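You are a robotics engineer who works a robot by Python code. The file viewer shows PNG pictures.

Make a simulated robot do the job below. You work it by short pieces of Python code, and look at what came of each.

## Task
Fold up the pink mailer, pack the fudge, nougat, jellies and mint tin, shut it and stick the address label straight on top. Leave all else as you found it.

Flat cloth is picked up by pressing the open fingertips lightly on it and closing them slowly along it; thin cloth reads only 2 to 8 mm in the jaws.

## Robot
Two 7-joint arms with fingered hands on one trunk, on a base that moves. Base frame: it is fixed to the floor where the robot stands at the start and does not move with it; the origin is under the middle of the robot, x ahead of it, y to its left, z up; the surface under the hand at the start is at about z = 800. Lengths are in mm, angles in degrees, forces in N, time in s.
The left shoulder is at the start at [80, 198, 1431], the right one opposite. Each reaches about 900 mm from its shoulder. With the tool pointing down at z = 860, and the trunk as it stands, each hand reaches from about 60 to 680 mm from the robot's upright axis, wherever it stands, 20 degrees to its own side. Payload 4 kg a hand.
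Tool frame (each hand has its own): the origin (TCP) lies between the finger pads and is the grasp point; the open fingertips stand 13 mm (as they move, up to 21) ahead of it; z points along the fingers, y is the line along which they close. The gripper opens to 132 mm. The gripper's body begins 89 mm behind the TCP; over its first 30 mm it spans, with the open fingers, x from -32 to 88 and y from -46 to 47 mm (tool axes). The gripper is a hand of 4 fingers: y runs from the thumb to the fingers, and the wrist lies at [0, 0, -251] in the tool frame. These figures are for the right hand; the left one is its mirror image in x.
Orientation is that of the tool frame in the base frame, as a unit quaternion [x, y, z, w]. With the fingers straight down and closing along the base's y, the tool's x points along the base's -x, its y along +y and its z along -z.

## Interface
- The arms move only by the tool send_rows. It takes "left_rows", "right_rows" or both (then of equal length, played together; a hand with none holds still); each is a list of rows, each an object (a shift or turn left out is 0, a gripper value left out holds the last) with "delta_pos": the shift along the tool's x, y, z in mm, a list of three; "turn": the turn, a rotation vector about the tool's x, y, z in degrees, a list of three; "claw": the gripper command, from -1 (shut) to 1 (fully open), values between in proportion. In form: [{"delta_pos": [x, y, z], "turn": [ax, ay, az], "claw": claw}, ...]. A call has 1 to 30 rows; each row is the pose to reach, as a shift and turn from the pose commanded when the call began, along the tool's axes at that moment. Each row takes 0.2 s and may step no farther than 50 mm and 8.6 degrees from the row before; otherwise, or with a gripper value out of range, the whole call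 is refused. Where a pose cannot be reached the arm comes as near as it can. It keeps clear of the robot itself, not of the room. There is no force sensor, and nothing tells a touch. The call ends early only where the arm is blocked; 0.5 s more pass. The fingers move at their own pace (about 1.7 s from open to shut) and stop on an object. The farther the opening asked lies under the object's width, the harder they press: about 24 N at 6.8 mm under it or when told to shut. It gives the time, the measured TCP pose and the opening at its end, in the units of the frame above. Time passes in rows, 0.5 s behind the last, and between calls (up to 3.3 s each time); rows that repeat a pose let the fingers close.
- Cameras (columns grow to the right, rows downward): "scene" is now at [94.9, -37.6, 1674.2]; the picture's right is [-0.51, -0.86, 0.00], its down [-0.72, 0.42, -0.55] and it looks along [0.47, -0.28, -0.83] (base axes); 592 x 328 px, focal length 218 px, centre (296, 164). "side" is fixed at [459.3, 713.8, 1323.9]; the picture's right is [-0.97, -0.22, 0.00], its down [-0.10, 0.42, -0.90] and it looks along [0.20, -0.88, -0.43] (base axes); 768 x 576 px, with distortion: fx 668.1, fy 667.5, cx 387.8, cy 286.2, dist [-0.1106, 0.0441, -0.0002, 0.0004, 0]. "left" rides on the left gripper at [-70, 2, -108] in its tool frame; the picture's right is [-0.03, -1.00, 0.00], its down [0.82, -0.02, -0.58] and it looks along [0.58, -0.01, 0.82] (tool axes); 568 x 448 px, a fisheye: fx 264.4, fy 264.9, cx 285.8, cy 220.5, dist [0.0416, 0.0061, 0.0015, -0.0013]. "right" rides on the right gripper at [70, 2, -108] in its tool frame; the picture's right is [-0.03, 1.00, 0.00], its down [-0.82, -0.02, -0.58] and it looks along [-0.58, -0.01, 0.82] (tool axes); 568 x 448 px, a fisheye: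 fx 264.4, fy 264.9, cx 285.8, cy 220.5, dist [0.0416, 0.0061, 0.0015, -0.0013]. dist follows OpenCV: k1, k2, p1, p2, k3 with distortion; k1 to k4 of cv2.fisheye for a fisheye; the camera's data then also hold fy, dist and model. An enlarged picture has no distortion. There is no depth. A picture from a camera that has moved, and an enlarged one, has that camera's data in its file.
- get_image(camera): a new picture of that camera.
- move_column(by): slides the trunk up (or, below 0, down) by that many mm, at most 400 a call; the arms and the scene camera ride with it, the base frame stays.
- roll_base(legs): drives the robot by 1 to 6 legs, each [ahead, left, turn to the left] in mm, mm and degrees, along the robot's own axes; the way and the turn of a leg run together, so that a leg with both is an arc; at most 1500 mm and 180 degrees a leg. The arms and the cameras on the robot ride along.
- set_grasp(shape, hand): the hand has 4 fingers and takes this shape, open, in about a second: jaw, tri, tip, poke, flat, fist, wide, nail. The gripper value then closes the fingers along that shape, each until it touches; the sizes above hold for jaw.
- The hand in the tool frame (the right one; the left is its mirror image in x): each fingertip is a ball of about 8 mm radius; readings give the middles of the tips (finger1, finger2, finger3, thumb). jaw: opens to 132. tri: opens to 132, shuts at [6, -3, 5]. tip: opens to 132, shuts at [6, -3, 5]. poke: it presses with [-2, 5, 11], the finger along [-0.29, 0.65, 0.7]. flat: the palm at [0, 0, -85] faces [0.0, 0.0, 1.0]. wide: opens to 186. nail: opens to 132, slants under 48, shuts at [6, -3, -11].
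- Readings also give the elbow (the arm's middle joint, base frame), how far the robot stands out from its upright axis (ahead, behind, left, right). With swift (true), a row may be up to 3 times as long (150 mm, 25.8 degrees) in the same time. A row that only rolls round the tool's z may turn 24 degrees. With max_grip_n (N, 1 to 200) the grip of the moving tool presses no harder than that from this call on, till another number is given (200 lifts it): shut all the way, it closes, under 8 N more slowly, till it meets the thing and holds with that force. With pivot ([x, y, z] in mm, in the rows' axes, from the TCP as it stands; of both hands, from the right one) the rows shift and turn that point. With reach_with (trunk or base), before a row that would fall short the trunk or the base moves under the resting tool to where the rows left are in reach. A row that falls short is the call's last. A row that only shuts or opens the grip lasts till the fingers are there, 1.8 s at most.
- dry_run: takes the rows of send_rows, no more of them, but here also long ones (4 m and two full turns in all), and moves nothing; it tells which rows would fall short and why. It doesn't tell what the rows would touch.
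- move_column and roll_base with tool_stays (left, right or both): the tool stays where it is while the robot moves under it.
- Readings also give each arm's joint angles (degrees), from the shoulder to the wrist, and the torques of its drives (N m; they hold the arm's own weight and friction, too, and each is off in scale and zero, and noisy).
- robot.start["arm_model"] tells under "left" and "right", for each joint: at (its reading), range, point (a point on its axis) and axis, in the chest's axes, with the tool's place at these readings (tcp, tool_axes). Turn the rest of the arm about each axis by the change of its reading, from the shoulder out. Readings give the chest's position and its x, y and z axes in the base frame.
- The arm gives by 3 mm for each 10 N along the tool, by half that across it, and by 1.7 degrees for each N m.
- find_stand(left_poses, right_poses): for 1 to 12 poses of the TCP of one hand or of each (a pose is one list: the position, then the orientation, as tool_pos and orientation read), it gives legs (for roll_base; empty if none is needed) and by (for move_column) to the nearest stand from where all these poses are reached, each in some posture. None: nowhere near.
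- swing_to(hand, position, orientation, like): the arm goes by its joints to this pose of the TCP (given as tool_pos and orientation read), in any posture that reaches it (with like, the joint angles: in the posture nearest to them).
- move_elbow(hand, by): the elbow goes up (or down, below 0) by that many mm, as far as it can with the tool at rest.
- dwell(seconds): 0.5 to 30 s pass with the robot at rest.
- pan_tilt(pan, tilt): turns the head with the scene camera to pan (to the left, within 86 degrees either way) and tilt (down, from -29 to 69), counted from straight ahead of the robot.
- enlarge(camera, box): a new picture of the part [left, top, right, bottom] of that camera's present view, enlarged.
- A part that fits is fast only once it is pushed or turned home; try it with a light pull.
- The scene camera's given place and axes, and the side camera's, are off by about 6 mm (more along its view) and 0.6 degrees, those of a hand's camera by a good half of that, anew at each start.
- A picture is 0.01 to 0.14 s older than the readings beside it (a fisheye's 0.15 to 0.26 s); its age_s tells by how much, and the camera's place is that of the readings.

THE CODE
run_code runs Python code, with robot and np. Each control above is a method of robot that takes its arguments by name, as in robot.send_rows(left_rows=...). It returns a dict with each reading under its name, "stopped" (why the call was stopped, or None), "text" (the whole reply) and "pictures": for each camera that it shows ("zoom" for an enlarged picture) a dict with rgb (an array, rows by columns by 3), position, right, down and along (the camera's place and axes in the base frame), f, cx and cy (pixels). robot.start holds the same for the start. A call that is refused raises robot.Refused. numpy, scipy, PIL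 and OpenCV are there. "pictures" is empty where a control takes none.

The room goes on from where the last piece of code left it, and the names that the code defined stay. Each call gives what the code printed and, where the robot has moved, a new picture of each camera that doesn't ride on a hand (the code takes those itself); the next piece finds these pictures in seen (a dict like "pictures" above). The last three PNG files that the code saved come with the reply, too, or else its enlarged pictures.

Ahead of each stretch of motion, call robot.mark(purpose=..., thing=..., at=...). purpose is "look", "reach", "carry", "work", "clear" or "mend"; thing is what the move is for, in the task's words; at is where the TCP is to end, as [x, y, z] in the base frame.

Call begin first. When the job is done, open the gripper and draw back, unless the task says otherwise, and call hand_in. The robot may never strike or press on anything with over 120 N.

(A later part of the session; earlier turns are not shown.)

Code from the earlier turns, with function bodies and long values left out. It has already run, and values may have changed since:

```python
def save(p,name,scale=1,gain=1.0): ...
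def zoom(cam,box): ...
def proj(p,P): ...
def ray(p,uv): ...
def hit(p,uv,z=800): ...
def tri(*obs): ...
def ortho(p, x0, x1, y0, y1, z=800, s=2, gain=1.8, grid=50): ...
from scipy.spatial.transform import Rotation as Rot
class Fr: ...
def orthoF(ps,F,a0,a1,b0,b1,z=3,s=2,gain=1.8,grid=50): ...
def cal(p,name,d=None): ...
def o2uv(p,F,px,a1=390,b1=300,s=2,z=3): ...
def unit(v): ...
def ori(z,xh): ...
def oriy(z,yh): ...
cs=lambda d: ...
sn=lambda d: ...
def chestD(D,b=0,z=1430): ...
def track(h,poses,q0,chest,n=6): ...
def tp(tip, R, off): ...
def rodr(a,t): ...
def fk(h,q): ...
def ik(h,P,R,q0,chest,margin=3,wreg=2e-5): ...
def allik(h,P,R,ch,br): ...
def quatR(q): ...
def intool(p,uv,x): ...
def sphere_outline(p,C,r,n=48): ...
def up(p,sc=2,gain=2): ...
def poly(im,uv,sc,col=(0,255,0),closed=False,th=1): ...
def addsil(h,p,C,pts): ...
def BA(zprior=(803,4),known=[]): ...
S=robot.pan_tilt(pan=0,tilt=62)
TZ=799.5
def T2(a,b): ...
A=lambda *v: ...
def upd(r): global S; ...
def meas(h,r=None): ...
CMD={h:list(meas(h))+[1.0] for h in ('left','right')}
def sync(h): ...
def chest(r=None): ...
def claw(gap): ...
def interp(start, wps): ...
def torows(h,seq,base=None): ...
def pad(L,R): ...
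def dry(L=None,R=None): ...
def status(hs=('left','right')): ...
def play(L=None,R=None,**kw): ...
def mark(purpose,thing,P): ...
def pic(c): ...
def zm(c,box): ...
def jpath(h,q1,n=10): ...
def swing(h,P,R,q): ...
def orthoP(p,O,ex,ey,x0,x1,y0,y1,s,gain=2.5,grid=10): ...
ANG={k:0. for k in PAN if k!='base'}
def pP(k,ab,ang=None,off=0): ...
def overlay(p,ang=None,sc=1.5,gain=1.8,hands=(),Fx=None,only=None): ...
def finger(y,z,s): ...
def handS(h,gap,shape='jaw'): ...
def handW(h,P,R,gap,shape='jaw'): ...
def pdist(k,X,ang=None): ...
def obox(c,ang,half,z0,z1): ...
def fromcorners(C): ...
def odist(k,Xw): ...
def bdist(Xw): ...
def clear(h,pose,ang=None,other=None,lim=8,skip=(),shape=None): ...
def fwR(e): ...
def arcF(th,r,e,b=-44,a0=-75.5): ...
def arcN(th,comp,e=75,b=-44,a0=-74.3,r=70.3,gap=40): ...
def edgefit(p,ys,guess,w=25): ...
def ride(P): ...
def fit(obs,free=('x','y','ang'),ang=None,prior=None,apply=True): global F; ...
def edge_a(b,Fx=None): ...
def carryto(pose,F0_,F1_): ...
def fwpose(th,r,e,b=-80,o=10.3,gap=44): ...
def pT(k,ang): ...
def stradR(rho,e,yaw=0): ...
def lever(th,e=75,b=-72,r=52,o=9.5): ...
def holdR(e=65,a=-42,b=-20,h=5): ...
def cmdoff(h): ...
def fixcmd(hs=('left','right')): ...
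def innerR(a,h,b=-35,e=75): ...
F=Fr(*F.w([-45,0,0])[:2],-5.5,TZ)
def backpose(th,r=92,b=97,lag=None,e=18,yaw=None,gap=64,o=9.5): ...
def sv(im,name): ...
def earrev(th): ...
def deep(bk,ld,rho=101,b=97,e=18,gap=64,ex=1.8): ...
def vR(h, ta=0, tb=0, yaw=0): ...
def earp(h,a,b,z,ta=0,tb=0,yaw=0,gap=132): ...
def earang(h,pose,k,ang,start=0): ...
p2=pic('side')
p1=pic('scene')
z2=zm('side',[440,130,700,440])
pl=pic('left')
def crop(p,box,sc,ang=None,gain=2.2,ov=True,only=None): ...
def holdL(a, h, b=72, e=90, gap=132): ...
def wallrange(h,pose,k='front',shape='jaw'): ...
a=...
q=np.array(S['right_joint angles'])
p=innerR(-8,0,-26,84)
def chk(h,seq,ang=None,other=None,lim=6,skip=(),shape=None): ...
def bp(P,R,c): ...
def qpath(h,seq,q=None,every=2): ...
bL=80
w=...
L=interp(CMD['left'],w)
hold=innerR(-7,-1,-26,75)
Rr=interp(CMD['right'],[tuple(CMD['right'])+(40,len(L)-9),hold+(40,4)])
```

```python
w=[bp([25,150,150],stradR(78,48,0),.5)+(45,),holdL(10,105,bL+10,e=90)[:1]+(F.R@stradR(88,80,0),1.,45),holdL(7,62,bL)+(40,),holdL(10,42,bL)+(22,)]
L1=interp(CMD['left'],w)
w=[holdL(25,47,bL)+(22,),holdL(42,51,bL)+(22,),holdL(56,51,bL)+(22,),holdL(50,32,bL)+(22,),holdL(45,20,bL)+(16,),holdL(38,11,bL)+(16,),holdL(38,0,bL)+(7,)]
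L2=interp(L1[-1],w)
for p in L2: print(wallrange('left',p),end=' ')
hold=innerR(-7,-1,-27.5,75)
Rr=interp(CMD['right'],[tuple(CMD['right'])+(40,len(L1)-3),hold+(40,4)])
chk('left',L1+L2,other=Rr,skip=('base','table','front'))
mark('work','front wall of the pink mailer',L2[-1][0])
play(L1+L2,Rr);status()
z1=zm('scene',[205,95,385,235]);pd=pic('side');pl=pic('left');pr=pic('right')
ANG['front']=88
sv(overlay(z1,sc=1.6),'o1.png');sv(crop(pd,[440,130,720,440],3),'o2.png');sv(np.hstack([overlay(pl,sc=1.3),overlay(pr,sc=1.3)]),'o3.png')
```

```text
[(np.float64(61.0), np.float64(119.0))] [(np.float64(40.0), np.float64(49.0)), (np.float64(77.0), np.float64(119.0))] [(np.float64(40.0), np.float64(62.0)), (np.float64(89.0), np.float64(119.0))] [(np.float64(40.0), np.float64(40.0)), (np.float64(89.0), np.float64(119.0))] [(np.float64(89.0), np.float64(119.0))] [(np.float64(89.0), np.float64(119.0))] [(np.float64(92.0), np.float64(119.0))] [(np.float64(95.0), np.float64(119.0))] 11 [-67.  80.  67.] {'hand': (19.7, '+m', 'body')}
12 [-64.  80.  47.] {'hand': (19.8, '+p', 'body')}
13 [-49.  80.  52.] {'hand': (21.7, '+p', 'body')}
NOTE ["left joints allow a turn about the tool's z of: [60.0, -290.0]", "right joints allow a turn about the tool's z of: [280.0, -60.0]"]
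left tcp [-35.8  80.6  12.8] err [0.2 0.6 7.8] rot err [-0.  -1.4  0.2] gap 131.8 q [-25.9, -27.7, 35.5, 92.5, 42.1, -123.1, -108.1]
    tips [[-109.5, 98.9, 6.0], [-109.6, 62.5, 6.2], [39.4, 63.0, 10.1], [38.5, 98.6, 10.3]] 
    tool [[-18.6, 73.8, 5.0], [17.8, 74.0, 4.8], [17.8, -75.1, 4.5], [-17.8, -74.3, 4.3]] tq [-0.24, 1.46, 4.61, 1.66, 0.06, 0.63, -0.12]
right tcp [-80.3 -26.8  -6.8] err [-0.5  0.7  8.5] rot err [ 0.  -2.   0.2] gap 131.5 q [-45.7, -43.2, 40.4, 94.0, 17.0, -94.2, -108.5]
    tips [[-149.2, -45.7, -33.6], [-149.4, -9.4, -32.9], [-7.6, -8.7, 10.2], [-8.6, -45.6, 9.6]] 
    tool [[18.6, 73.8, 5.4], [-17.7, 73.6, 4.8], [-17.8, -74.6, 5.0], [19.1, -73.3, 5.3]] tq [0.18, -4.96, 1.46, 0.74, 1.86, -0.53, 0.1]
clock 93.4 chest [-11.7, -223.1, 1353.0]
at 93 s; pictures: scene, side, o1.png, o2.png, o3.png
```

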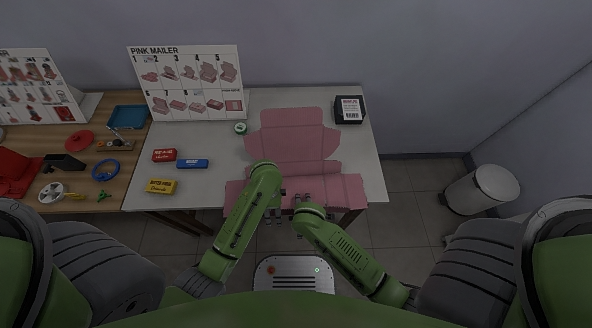

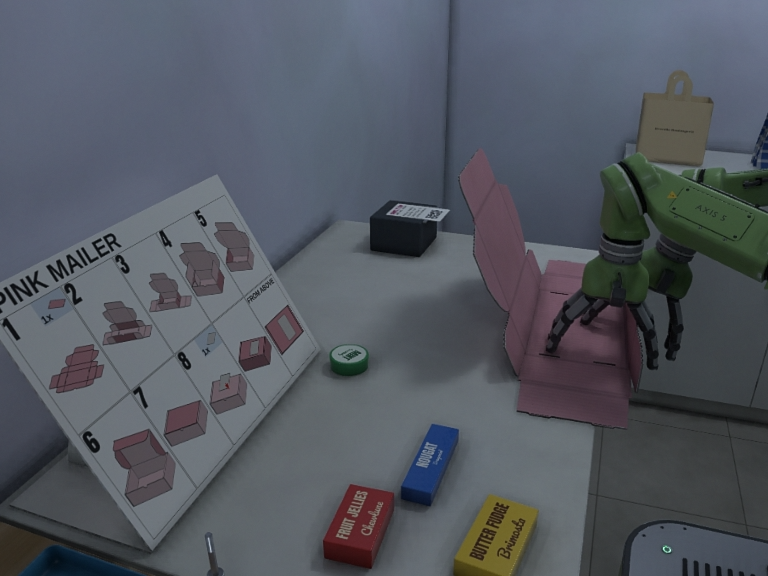

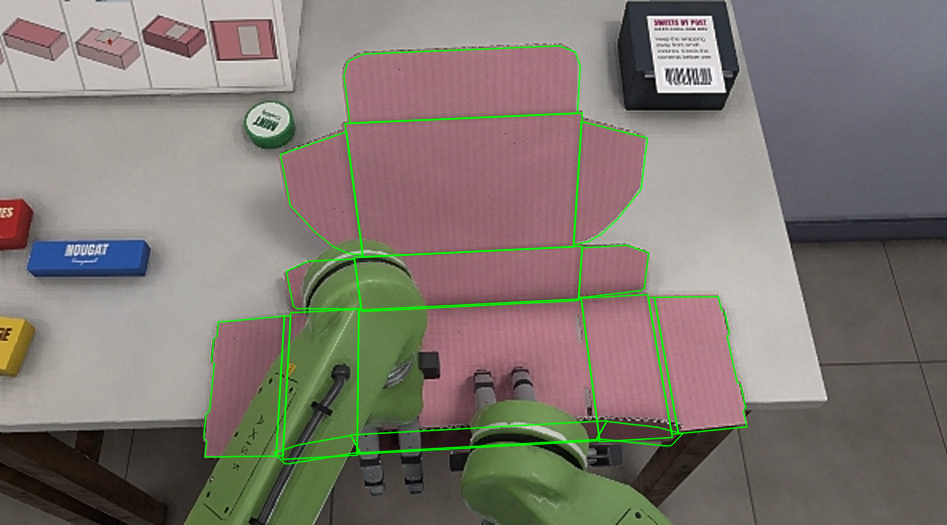

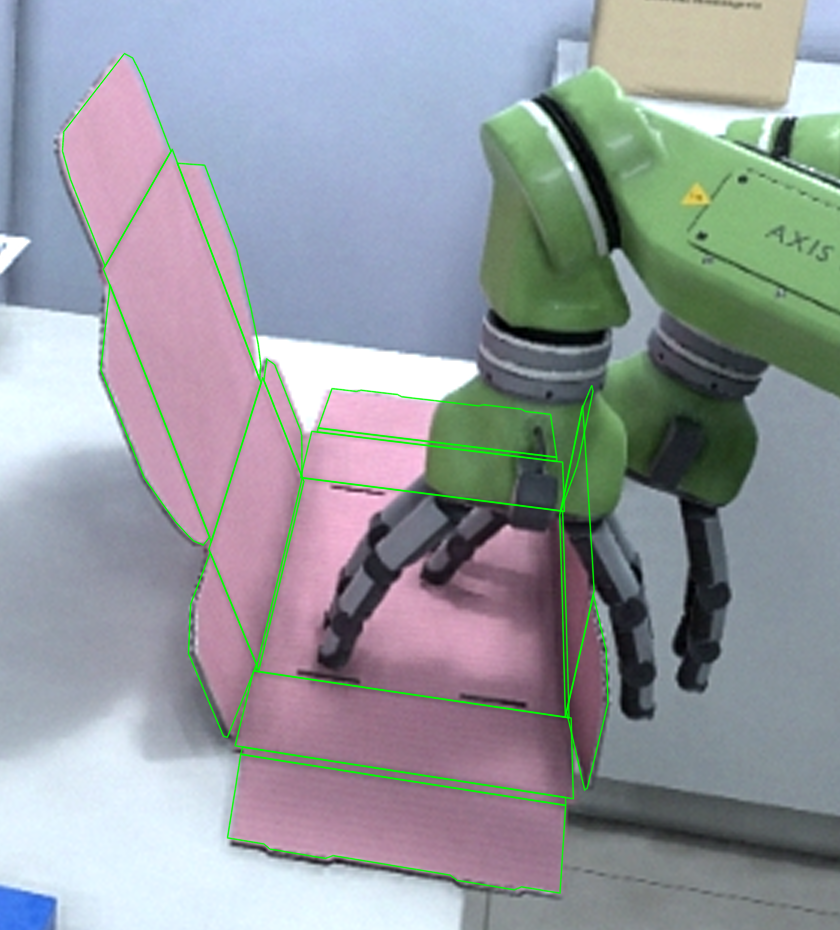

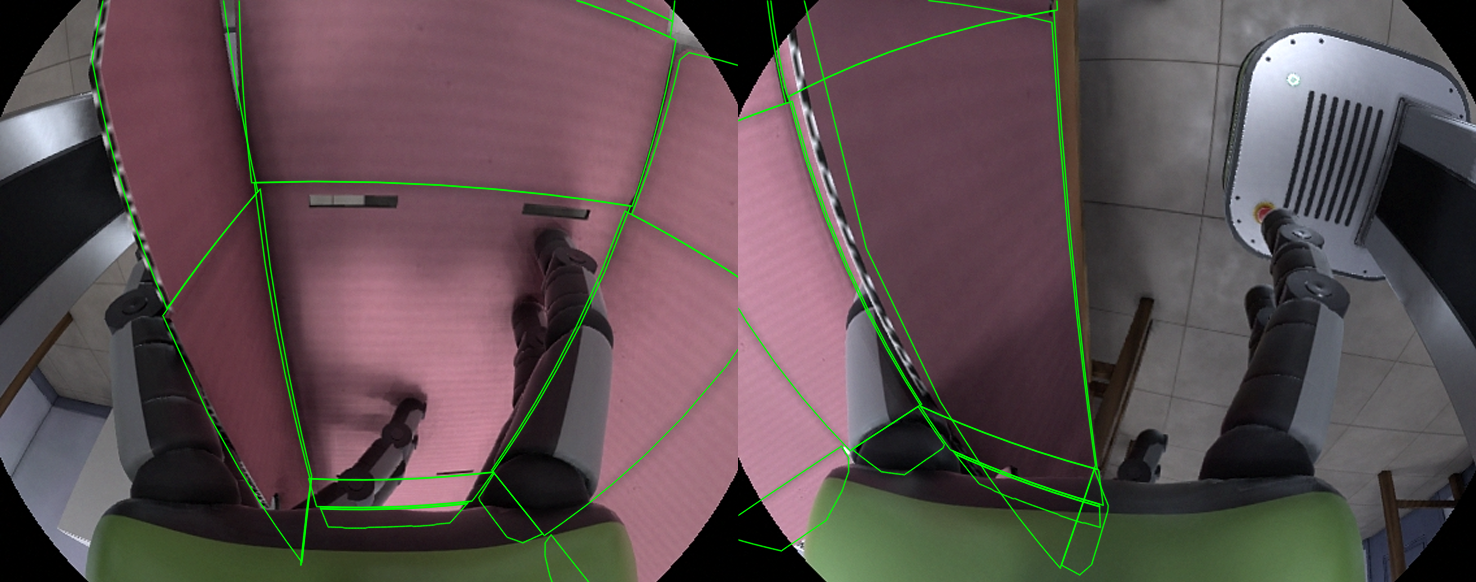

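```python
ANG.update(front=88,efR=-1,efL=-6,ebR=-6,ebL=-5)
Lm=meas('left')+(1.,)
def earsim(h,seq,k,ang=None,other=None,lim=6,verbose=True):
    ang=dict(ang or ANG);cur=ang[k];out=[]
    for i,p in enumerate(seq):
        X,r,nm=handW(h,p[0],p[1],(p[2]+1)*66,'jaw');last=None
        while cur<179:
            d=pdist(k,X,dict(ang,**{k:cur}))-r
            if d.min()>-0.01: break
            j=d.argmin();Rk,tk=pT(k,dict(ang,**{k:cur}));Y=(X[j]-tk)@Rk
            last=(nm[j],'r',round(abs(Y[0])-76.5),'d',round(abs(Y[1])-115),'n',round(Y[2]));cur+=.5
        c=clear(h,p,dict(ang,**{k:cur}),other=other,lim=lim,skip=(k,),shape='jaw');out.append(cur)
        if verbose: print(i,F.l(p[0]+p[1]@A(0,74,5)).round(),cur,last,c)
    return out
h='right'
up1=innerR(-6,60,-30,80)
w0=[up1+(35,),earp(h,-45,75,115,0,0,0)[:1]]
P1=bp([-60,-75,112],Rot.from_euler('z',-22,degrees=True).as_matrix()@fwR(88),1.)
w0=[up1+(32,),P1+(45,),earp(h,10,150,112,5,0,0)+(45,),earp(h,85,207,75,16,0,0)+(45,),earp(h,128,197,32,22,0,0)+(45,),earp(h,124,168,22,22,0,0)+(30,)]
R0=interp(CMD[h],w0);print(len(R0));chk(h,R0,other=Lm,lim=8,shape='jaw')
w1=[earp(h,90,168,23,19)+(20,),earp(h,58,152,26,12)+(20,),earp(h,43,122,28,6)+(20,),earp(h,40,92,29,5)+(20,),earp(h,39,64,29,5)+(15,)]
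R1=interp(R0[-1],w1);earsim(h,R1,'ebR',other=Lm);qpath(h,R0+R1);dry(None,R0+R1)
```

```text
22
0 [-80. -28.   7.] {'table': (-22.8, '+tip')}
1 [-80. -29.  30.] {'table': (1.7, '+tip'), 'hand': (24.6, 'body', 'body')}
2 [-80. -30.  52.] {'hand': (24.2, 'body', 'body')}
19 [ 130. -271.   37.] {'ebR': (4.6, '+tip')}
20 [ 128. -257.   32.] {'ebR': (-1.7, '+d')}
21 [ 126. -242.   27.] {'ebR': (-1.0, '+d'), 'table': (7.3, '+tip')}
0 [ 107. -168.   22.] 12.5 ('+m', 'r', 61, 'd', 59, 'n', -9) {}
1 [  90. -168.   23.] 27.5 ('+m', 'r', 54, 'd', 61, 'n', -9) {}
2 [  74. -160.   24.] 44.5 ('+m', 'r', 47, 'd', 61, 'n', -9) {}
3 [  58. -152.   26.] 60.0 ('+d', 'r', 17, 'd', 60, 'n', -8) {}
4 [  50. -137.   27.] 77.0 ('+tip', 'r', 7, 'd', 55, 'n', -8) {}
5 [  43. -122.   28.] 96.0 ('+tip', 'r', 16, 'd', 24, 'n', -8) {}
6 [  41. -107.   28.] 127.5 ('+tip', 'r', 16, 'd', 26, 'n', -8) {}
7 [ 40. -92.  29.] 145.0 ('+tip', 'r', 15, 'd', 35, 'n', -8) {}
8 [ 40. -78.  29.] 154.5 ('+tip', 'r', 15, 'd', 46, 'n', -8) {}
9 [ 39. -64.  29.] 160.0 ('+tip', 'r', 15, 'd', 58, 'n', -8) {}
right q min [ -43.  -50.   27.   21.   23. -142. -109.] max [   8.   31.   83.   95.   53. -101.  -40.] end [  -9.  -21.   59.   58.   45. -126.  -40.] worst 0.0
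every row is in reach
right fingertips at the last pose, as now bent (base frame): [[385.0, -344.0, 830.0], [421.0, -346.0, 827.0], [410.0, -494.0, 827.0], [374.0, -491.0, 831.0]]
at 93 s; pictures: scene, side
```

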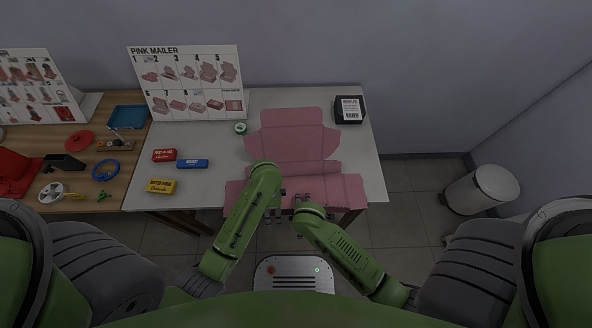

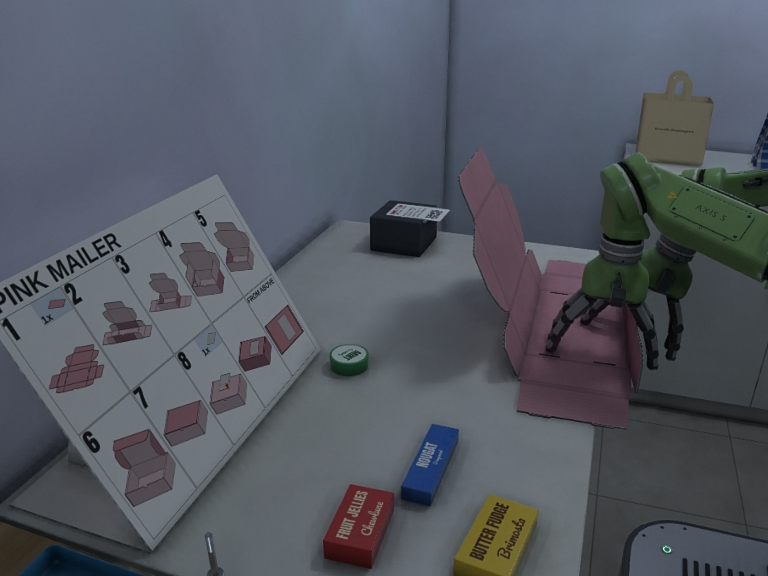

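```python
w0=[up1+(32,),P1+(45,),earp(h,10,150,112,5,0,0)+(45,),earp(h,90,208,76,16,0,0)+(45,),earp(h,137,197,36,22,0,0)+(45,),earp(h,132,168,23,22,0,0)+(33,)]
R0=interp(CMD[h],w0);chk(h,R0,other=Lm,lim=6,shape='jaw',skip=('table',))
w1=[earp(h,90,168,23,19)+(22,),earp(h,58,152,26,12)+(20,),earp(h,41,124,28,6)+(20,),earp(h,35,104,29,5)+(12,)]
R1=interp(R0[-1],w1);earsim(h,R1,'ebR',other=Lm)
mark('reach','back right ear of the pink mailer',R0[-1][0])
robot_ok=True
# one flowing call for the last approach rows and the fold
ok=play(None,R0[:-3])
if ok:
    mark('work','back right ear of the pink mailer',R1[-1][0]);ok=play(None,R0[-3:]+R1)
status()
z1=zm('scene',[260,130,400,240]);pd=pic('side');pl=pic('left');pr=pic('right')
a=dict(ANG,ebR=124)
sv(overlay(z1,a,sc=1.6),'o1.png');sv(crop(pd,[440,130,720,440],3,a),'o2.png');sv(np.hstack([overlay(pl,a,sc=1.3),overlay(pr,a,sc=1.3)]),'o3.png')
```

```text
1 [-80. -29.  30.] {'hand': (24.6, 'body', 'body')}
2 [-80. -30.  52.] {'hand': (24.2, 'body', 'body')}
0 [ 111. -168.   23.] 9.0 ('+m', 'r', 63, 'd', 59, 'n', -9) {}
1 [  90. -168.   23.] 27.5 ('+m', 'r', 54, 'd', 61, 'n', -9) {}
2 [  74. -160.   24.] 44.5 ('+m', 'r', 47, 'd', 61, 'n', -9) {}
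3 [  58. -152.   26.] 60.0 ('+d', 'r', 17, 'd', 60, 'n', -8) {}
4 [  49. -138.   27.] 76.0 ('+tip', 'r', 6, 'd', 57, 'n', -8) {}
5 [  41. -124.   28.] 91.5 ('+tip', 'r', 15, 'd', 26, 'n', -8) {}
6 [  38. -114.   28.] 111.0 ('+tip', 'r', 14, 'd', 28, 'n', -8) {}
7 [  35. -104.   29.] 125.0 ('+tip', 'r', 13, 'd', 33, 'n', -8) {}
NOTE ["right joints allow a turn about the tool's z of: [230.0, -140.0]"]
NOTE ["right joints allow a turn about the tool's z of: [230.0, -130.0]"]
left tcp [-32.   79.6  11. ] err [ 4.  -0.4  6. ] rot err [-0.1 -2.4  0.2] gap 131.7 q [-26.2, -28.8, 36.7, 92.4, 40.8, -121.6, -108.7]
    tips [[-104.6, 97.3, 1.8], [-106.3, 61.0, 3.0], [42.3, 61.4, 9.1], [42.3, 97.6, 9.8]] 
    tool [[-18.0, 72.8, 6.1], [18.3, 74.6, 4.9], [18.4, -74.1, 5.1], [-17.8, -74.3, 4.3]] tq [-0.8, -0.22, 4.33, 1.66, 0.44, -0.1, -0.04]
right tcp [  35.4 -177.7   31.7] err [-0.   0.3 -2.3] rot err [ 0.1 -0.3  0.2] gap 131.4 q [-2.7, -24.5, 62.1, 58.2, 43.9, -125.3, -46.6]
    tips [[16.2, -103.9, 27.9], [52.7, -102.7, 24.9], [53.0, -252.2, 25.2], [16.2, -251.0, 27.9]] 
    tool [[18.6, 73.8, 5.4], [-18.1, 74.9, 5.4], [-17.8, -74.6, 5.0], [19.1, -73.3, 5.3]] tq [-0.41, 9.48, 8.63, 4.25, 0.29, 0.2, 0.09]
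clock 101.1 chest [-9.5, -223.6, 1351.5]
at 101 s; pictures: scene, side, o1.png, o2.png, o3.png
```

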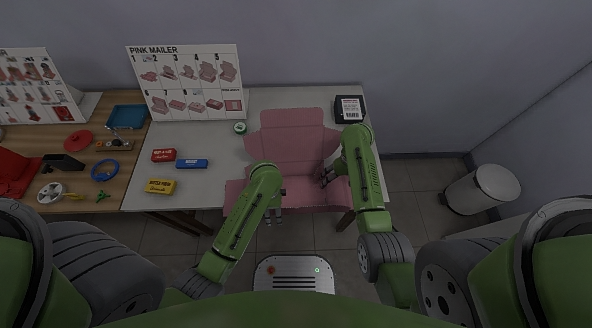

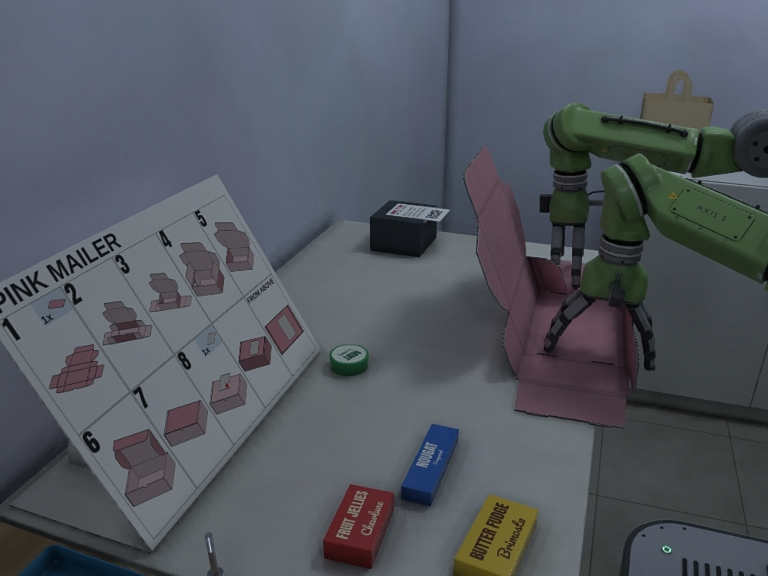

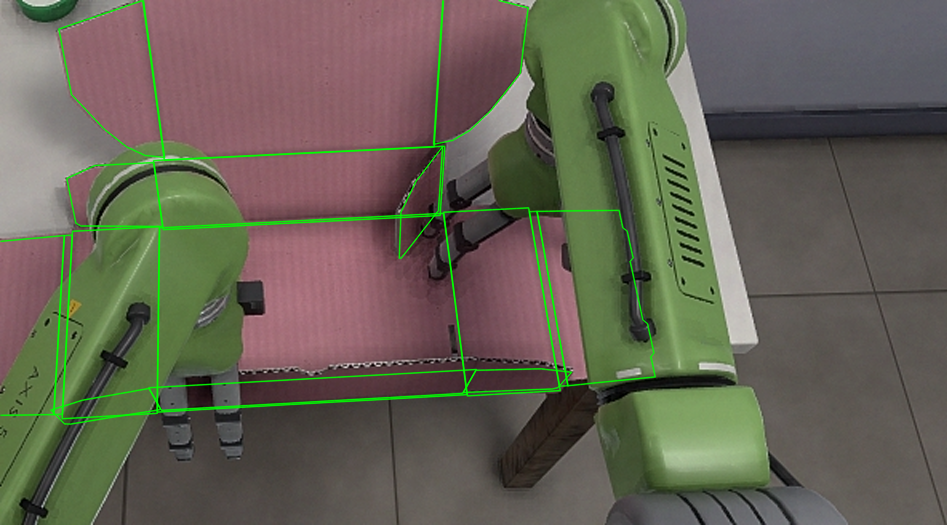

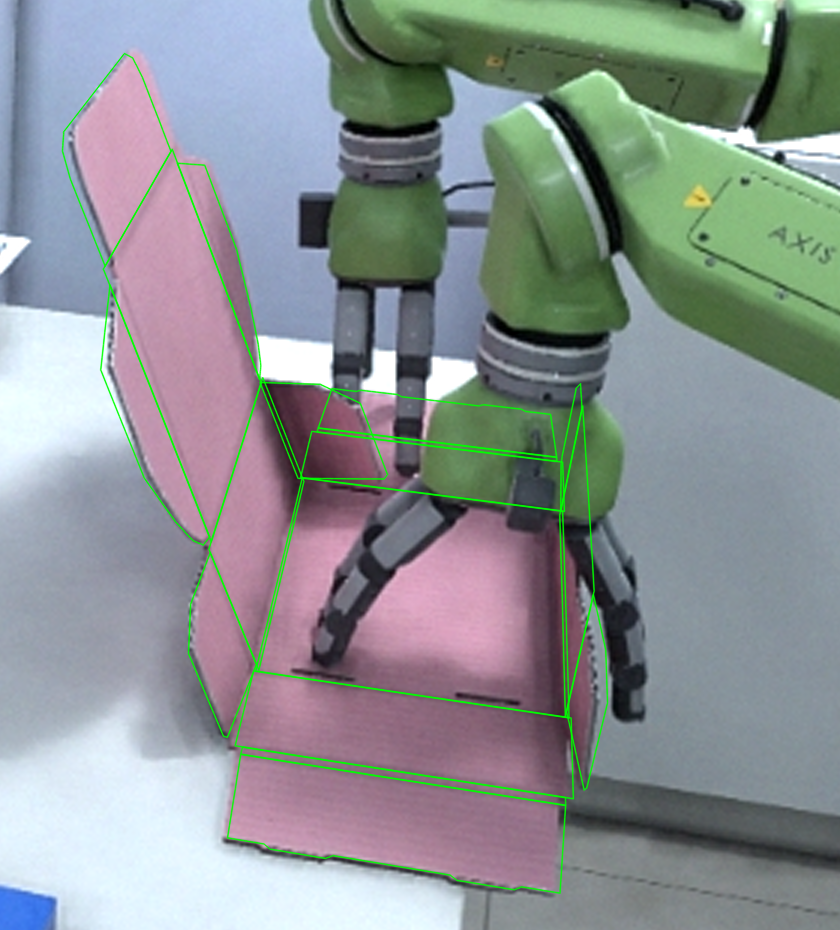

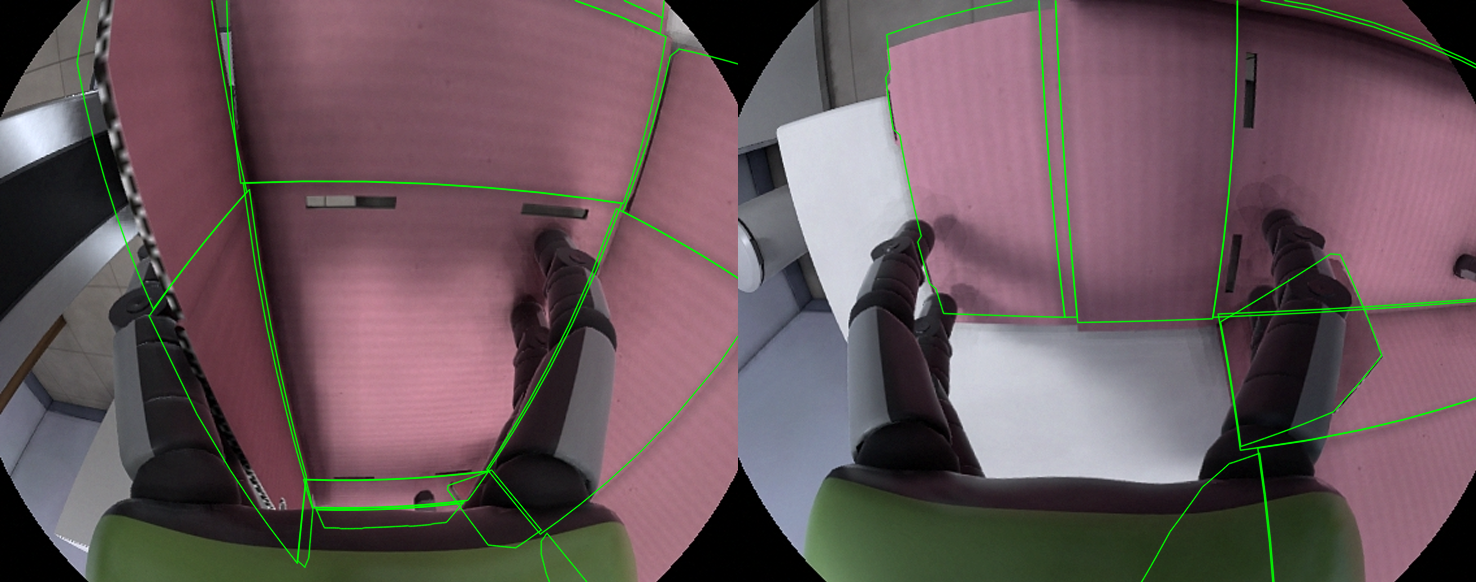

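```python
k=1.3;ox=738
def slotobs(p,uvs,sb,sa):
    # uvs: slot ends (outer |a| first) ; sb side sign, sa front/back sign
    return [(p,A(*uvs[0]),'base',(sa*SL[1],sb*112)),(p,A(*uvs[1]),'base',(sa*SL[0],sb*112))]
for uv in [(1251-ox,53),(1249-ox,128),(1237-ox,235),(1230-ox,292)]: print(F.l(hit(pr,A(*uv)/k,TZ+3)).round(1))
for uv in [(306,202),(396,202),(522,209),(587,213)]: print(F.l(hit(pl,A(*uv)/k,TZ+3)).round(1))
```

```text
[ -51.1 -112.     3. ]
[ -19.4 -111.2    3. ]
[  30.  -111.7    3. ]
[  61.1 -110.8    3. ]
[-54.2 110.2   3. ]
[-22.  110.6   3. ]
[ 27.5 110.6   3. ]
[ 59.  111.6   3. ]
at 101 s; pictures: none, as the robot has not moved
```

```python
SL=(24.7,56.2);SB=111.2
def shiftF(da,db,dang):
    global F
    o=F.w(A(da,db,0));F=Fr(o[0],o[1],F.ang+dang,TZ)
shiftF(3.8,-.3,.65);ANG.update(front=90.5,ebR=122,back=66)
Lm=meas('left')+(1.,)
w1=[earp(h,36,84,30,5)+(14,),earp(h,40,64,30,5)+(12,)]
R1=interp(CMD[h],w1);earsim(h,R1,'ebR',other=Lm)
R2=interp(R1[-1],[earp(h,33,95,30,5)+(20,),earp(h,30,130,30,4)+(20,),earp(h,10,165,32,2)+(40,)])
mark('work','back right ear of the pink mailer',R1[-1][0])
ok=play(None,R1)
pm=pic('scene');pm2=pic('side');status(('right',))
if ok:
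    mark('reach','front right ear of the pink mailer',R2[-1][0]);play(None,R2)
status()
z1=zm('scene',[260,130,400,240]);pd=pic('side');pl=pic('left');pr=pic('right')
a=dict(ANG,ebR=85)
sv(overlay(z1,a,sc=1.6),'o1.png');sv(np.hstack([crop(pm2,[480,190,660,380],4,dict(ANG,ebR=161)),crop(pd,[480,190,660,380],4,a)]),'o2.png');sv(overlay(pr,a,sc=1.8),'o3.png')
```

```text
0 [ 33. -94.  29.] 135.5 ('+tip', 'r', 14, 'd', 39, 'n', -8) {}
1 [ 36. -84.  30.] 147.0 ('+tip', 'r', 15, 'd', 43, 'n', -8) {}
2 [ 38. -74.  30.] 155.0 ('+tip', 'r', 16, 'd', 50, 'n', -8) {}
3 [ 40. -64.  30.] 161.0 ('+tip', 'r', 17, 'd', 57, 'n', -8) {}
NOTE ["right joints allow a turn about the tool's z of: [220.0, -140.0]"]
right tcp [  40.6 -138.1   36. ] err [ 0.1 -0.1  1. ] rot err [-0.1 -0.3  0.1] gap 131.5 q [-8.9, -22.2, 62.7, 55.2, 44.3, -125.1, -41.0]
    tips [[21.4, -64.4, 32.0], [58.0, -63.2, 28.9], [58.1, -212.7, 29.7], [21.3, -211.5, 32.5]] 
    tool [[18.6, 73.8, 5.4], [-18.1, 74.9, 5.4], [-17.8, -74.6, 5.0], [19.1, -73.3, 5.3]] tq [0.46, 9.41, 9.19, 4.53, 0.27, 0.05, -0.01]
clock 102.5 chest [-9.3, -223.3, 1351.5]
NOTE ["right joints allow a turn about the tool's z of: [210.0, -120.0]"]
left tcp [-34.7  80.3  11. ] err [ 4.2 -0.5  6. ] rot err [-0.1 -2.4  0.2] gap 131.2 q [-26.3, -28.8, 36.7, 92.4, 40.7, -121.6, -108.7]
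    tips [[-108.4, 98.9, 2.9], [-109.2, 62.6, 3.0], [39.4, 61.3, 9.1], [38.8, 98.1, 9.0]] 
    tool [[-18.0, 74.1, 4.9], [18.3, 74.6, 4.9], [18.4, -74.1, 5.1], [-18.4, -73.2, 5.1]] tq [-0.72, -0.21, 4.04, 1.56, 0.47, -0.05, -0.03]
right tcp [  10.4 -239.1   36.4] err [ 0.2 -0.1 -0.6] rot err [ 0.1 -0.   0.1] gap 131.3 q [7.7, -29.9, 62.5, 64.8, 42.7, -123.6, -58.8]
    tips [[-8.5, -165.3, 31.7], [28.0, -164.2, 31.2], [28.2, -313.6, 30.7], [-8.7, -312.4, 31.7]] 
    tool [[18.6, 73.8, 5.4], [-17.9, 74.8, 4.7], [-17.8, -74.6, 5.0], [19.1, -73.3, 5.3]] tq [-0.12, 8.23, 8.56, 4.21, -0.08, -0.16, 0.08]
clock 104.3 chest [-9.4, -223.6, 1351.5]
at 104 s; pictures: scene, side, o1.png, o2.png, o3.png
```

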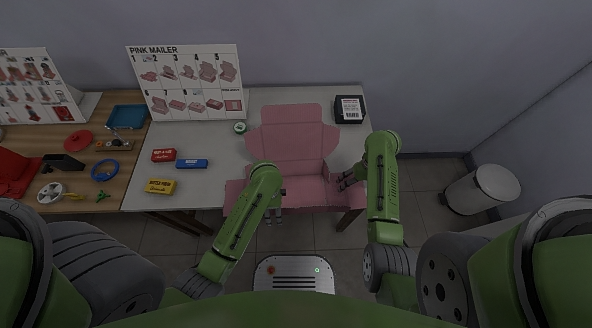

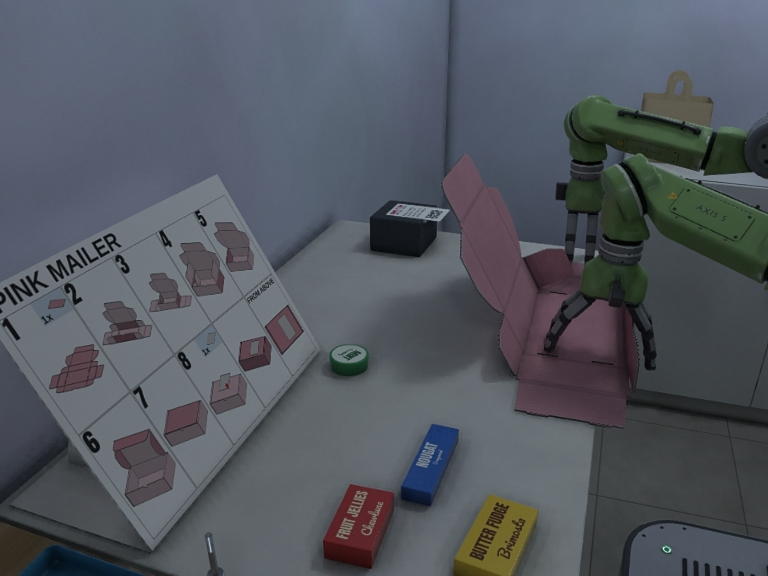

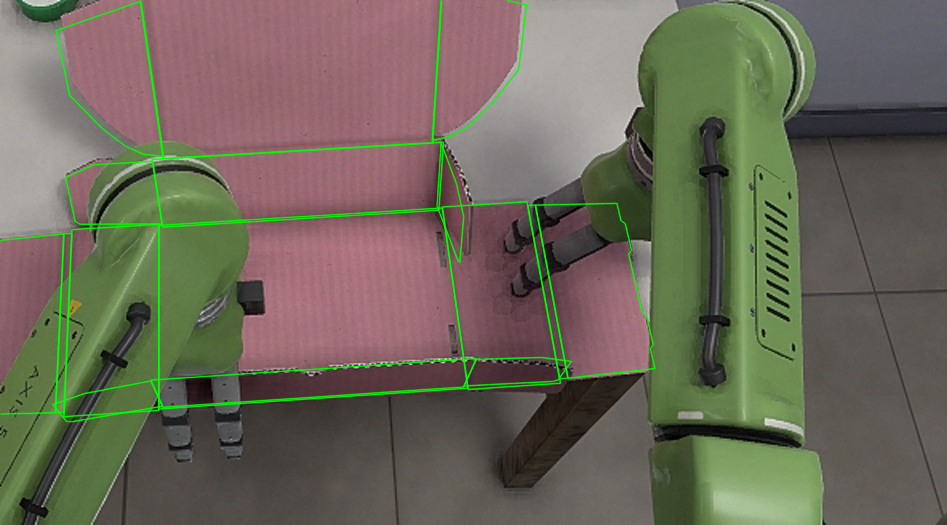

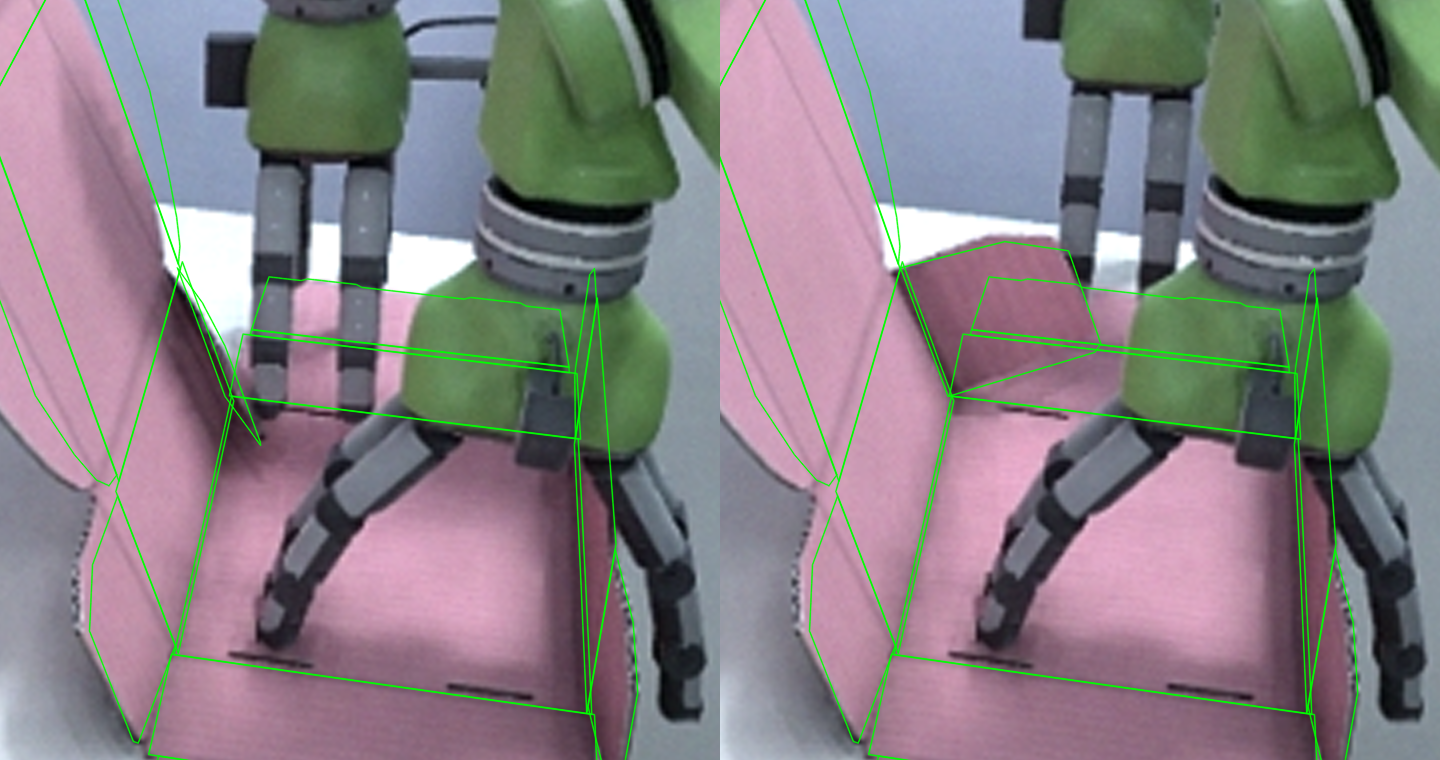

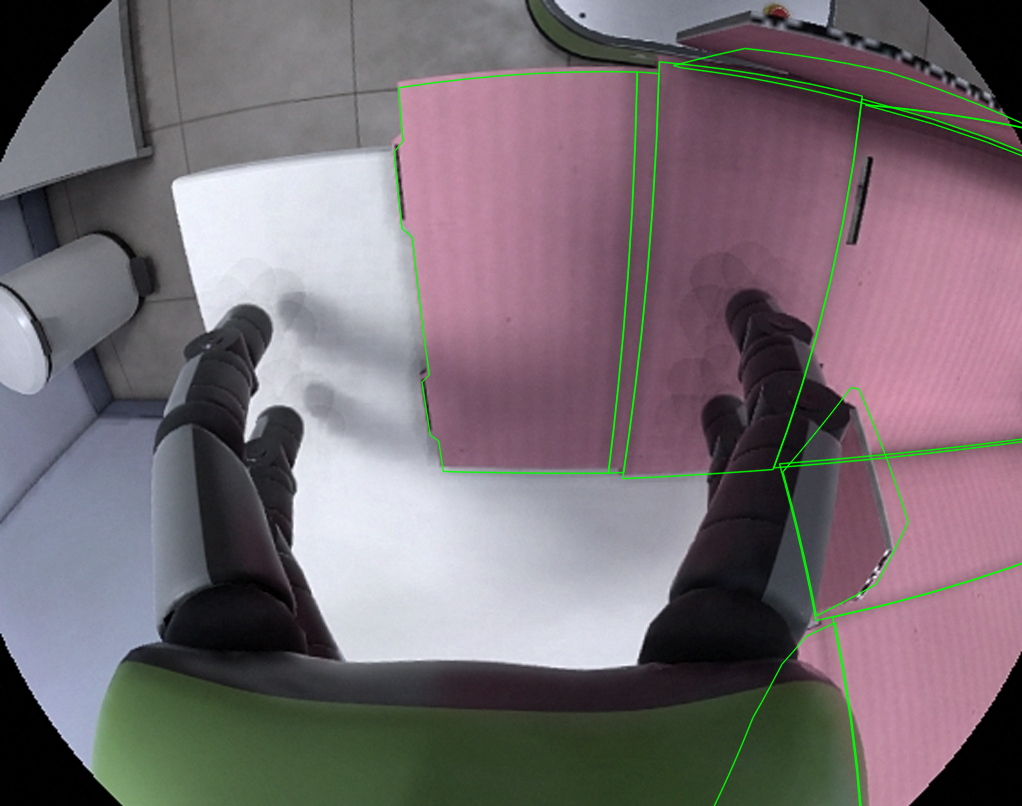

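```python
z2=zm('side',[480,190,660,390]);z3=zm('right',[330,0,568,150])
ANG.update(back=60,ebR=78)
sv(overlay(z2,sc=1.5),'o1.png');sv(overlay(z3,sc=1.8),'o2.png');sv(overlay(pl,sc=1.8),'o3.png')
```

```text
at 104 s; pictures: o1.png, o2.png, o3.png
```

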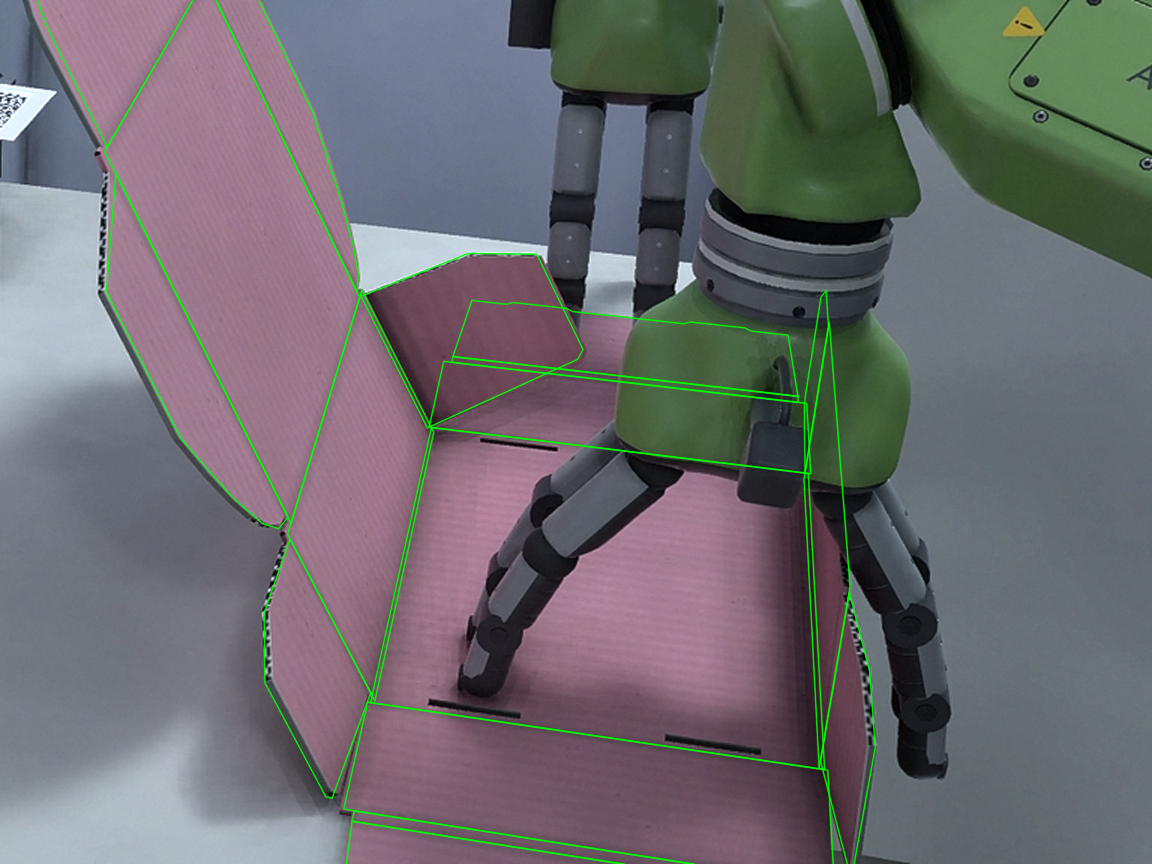

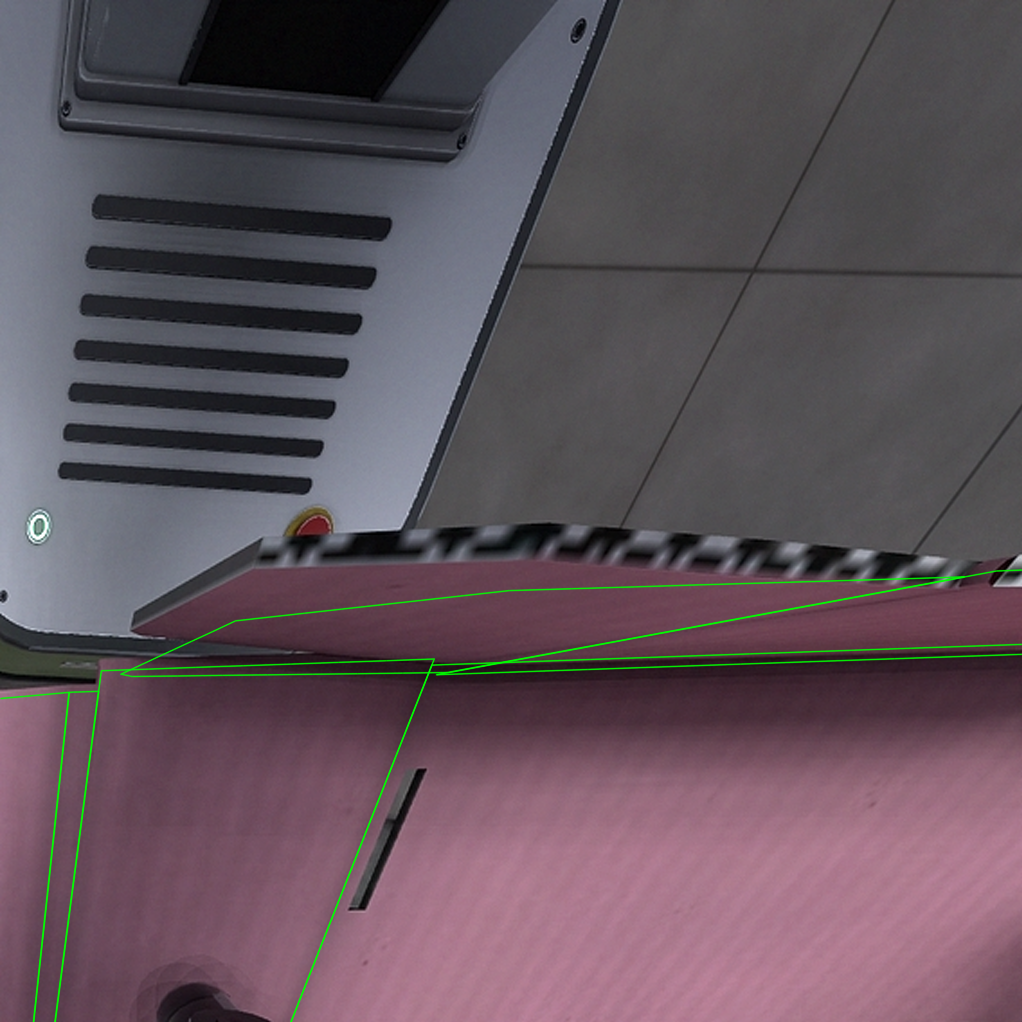

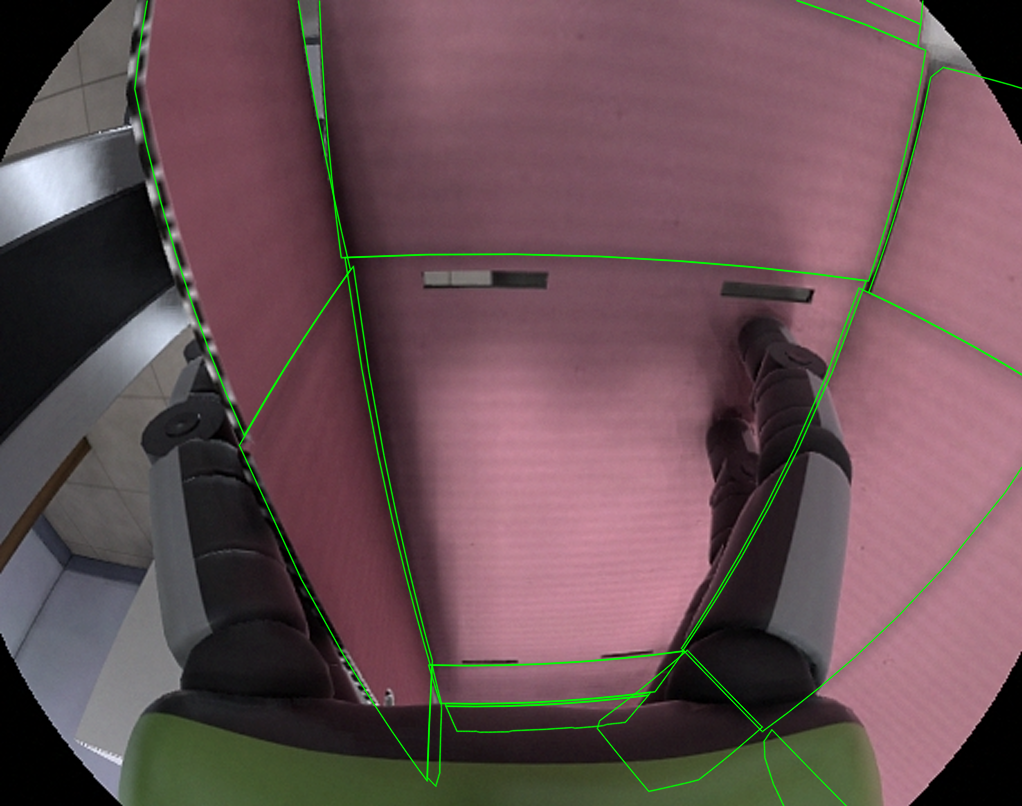

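```python
shiftF(-.7,0,-.25);ANG.update(front=92,efR=-7)
Lm=meas('left')+(1.,)
def wallmin(h,pose):
    X,r,nm=handW(h,pose[0],pose[1],(pose[2]+1)*66,'jaw')
    for t in np.arange(105,50,-.25):
        d=pdist('front',X,dict(ANG,front=t))-r
        if d.min()<0: return t,nm[d.argmin()]
print('now',wallmin('left',Lm))
tipL=F.l(Lm[0]+Lm[1]@A(0,-74,5));print(tipL)
for e in (80,84,88,92,96,100,104): print(e,wallmin('left',holdL(tipL[0],tipL[2],tipL[1],e)))
w0=[earp(h,-50,203,32,-2)+(45,),earp(h,-118,203,32,-6)+(40,),earp(h,-120,168,32,-6)+(35,)]
R0=interp(CMD[h],w0);chk(h,R0,other=Lm,lim=6,shape='jaw')
w1=[earp(h,-80,166,32,-6)+(20,),earp(h,-50,150,32,-4)+(20,),earp(h,-32,124,32,-1)+(20,),earp(h,-25,100,32,0)+(14,),earp(h,-26,82,32,2)+(14,),earp(h,-28,64,32,3)+(12,)]
R1=interp(R0[-1],w1);earsim(h,R1,'efR',other=Lm);qpath(h,R0+R1);dry(None,R0+R1)
```

```text
now (np.float64(91.5), '+p')
[39.78635173 79.87285317  9.14881149]
80 (np.float64(91.75), '+p')
84 (np.float64(91.75), '+p')
88 (np.float64(90.75), '+p')
92 (np.float64(90.0), '+p')
96 (np.float64(88.5), '+m')
100 (np.float64(88.5), '+m')
104 (np.float64(87.75), '+m')
0 [-107. -167.   32.] -4.0 ('+tip', 'r', 32, 'd', 53, 'n', -8) {}
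1 [ -93. -167.   32.] 11.0 ('+tip', 'r', 32, 'd', 51, 'n', -8) {}
2 [ -80. -166.   32.] 25.0 ('+tip', 'r', 33, 'd', 52, 'n', -8) {}
3 [ -65. -158.   32.] 44.0 ('+tip', 'r', 33, 'd', 51, 'n', -8) {}
4 [ -50. -150.   32.] 61.0 ('+tip', 'r', 33, 'd', 55, 'n', -8) {}
5 [ -41. -137.   32.] 77.0 ('+tip', 'r', 33, 'd', 56, 'n', -8) {}
6 [ -32. -124.   32.] 91.5 ('+tip', 'r', 31, 'd', 25, 'n', -8) {}
7 [ -28. -112.   32.] 115.0 ('+tip', 'r', 31, 'd', 28, 'n', -8) {}
8 [ -25. -100.   32.] 130.5 ('+tip', 'r', 32, 'd', 34, 'n', -8) {}
9 [-26. -91.  32.] 141.0 ('+tip', 'r', 32, 'd', 39, 'n', -8) {}
10 [-26. -82.  32.] 148.5 ('+tip', 'r', 32, 'd', 45, 'n', -8) {}
11 [-27. -73.  32.] 155.0 ('+tip', 'r', 32, 'd', 51, 'n', -8) {}
12 [-28. -64.  32.] 159.5 ('+tip', 'r', 32, 'd', 58, 'n', -8) {}
right q min [ -10.  -58.   56.   71.   37. -124.  -81.] max [  23.  -37.   66.   98.   44. -109.  -40.] end [ -10.  -40.   66.   71.   44. -124.  -40.] worst 0.0
right hand would fall short: row 6 (row 6: the arm would meet the robot's body; short by 17.0 mm and 0.0 degrees; another posture of the arm reaches the last pose; with reach_with the robot looks for a place from which the rows are in reach)
right fingertips at the last pose, as now bent (base frame): [[322.0, -340.0, 833.0], [357.0, -342.0, 831.0], [348.0, -490.0, 831.0], [311.0, -487.0, 833.0]]
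at 104 s; pictures: scene, side
```

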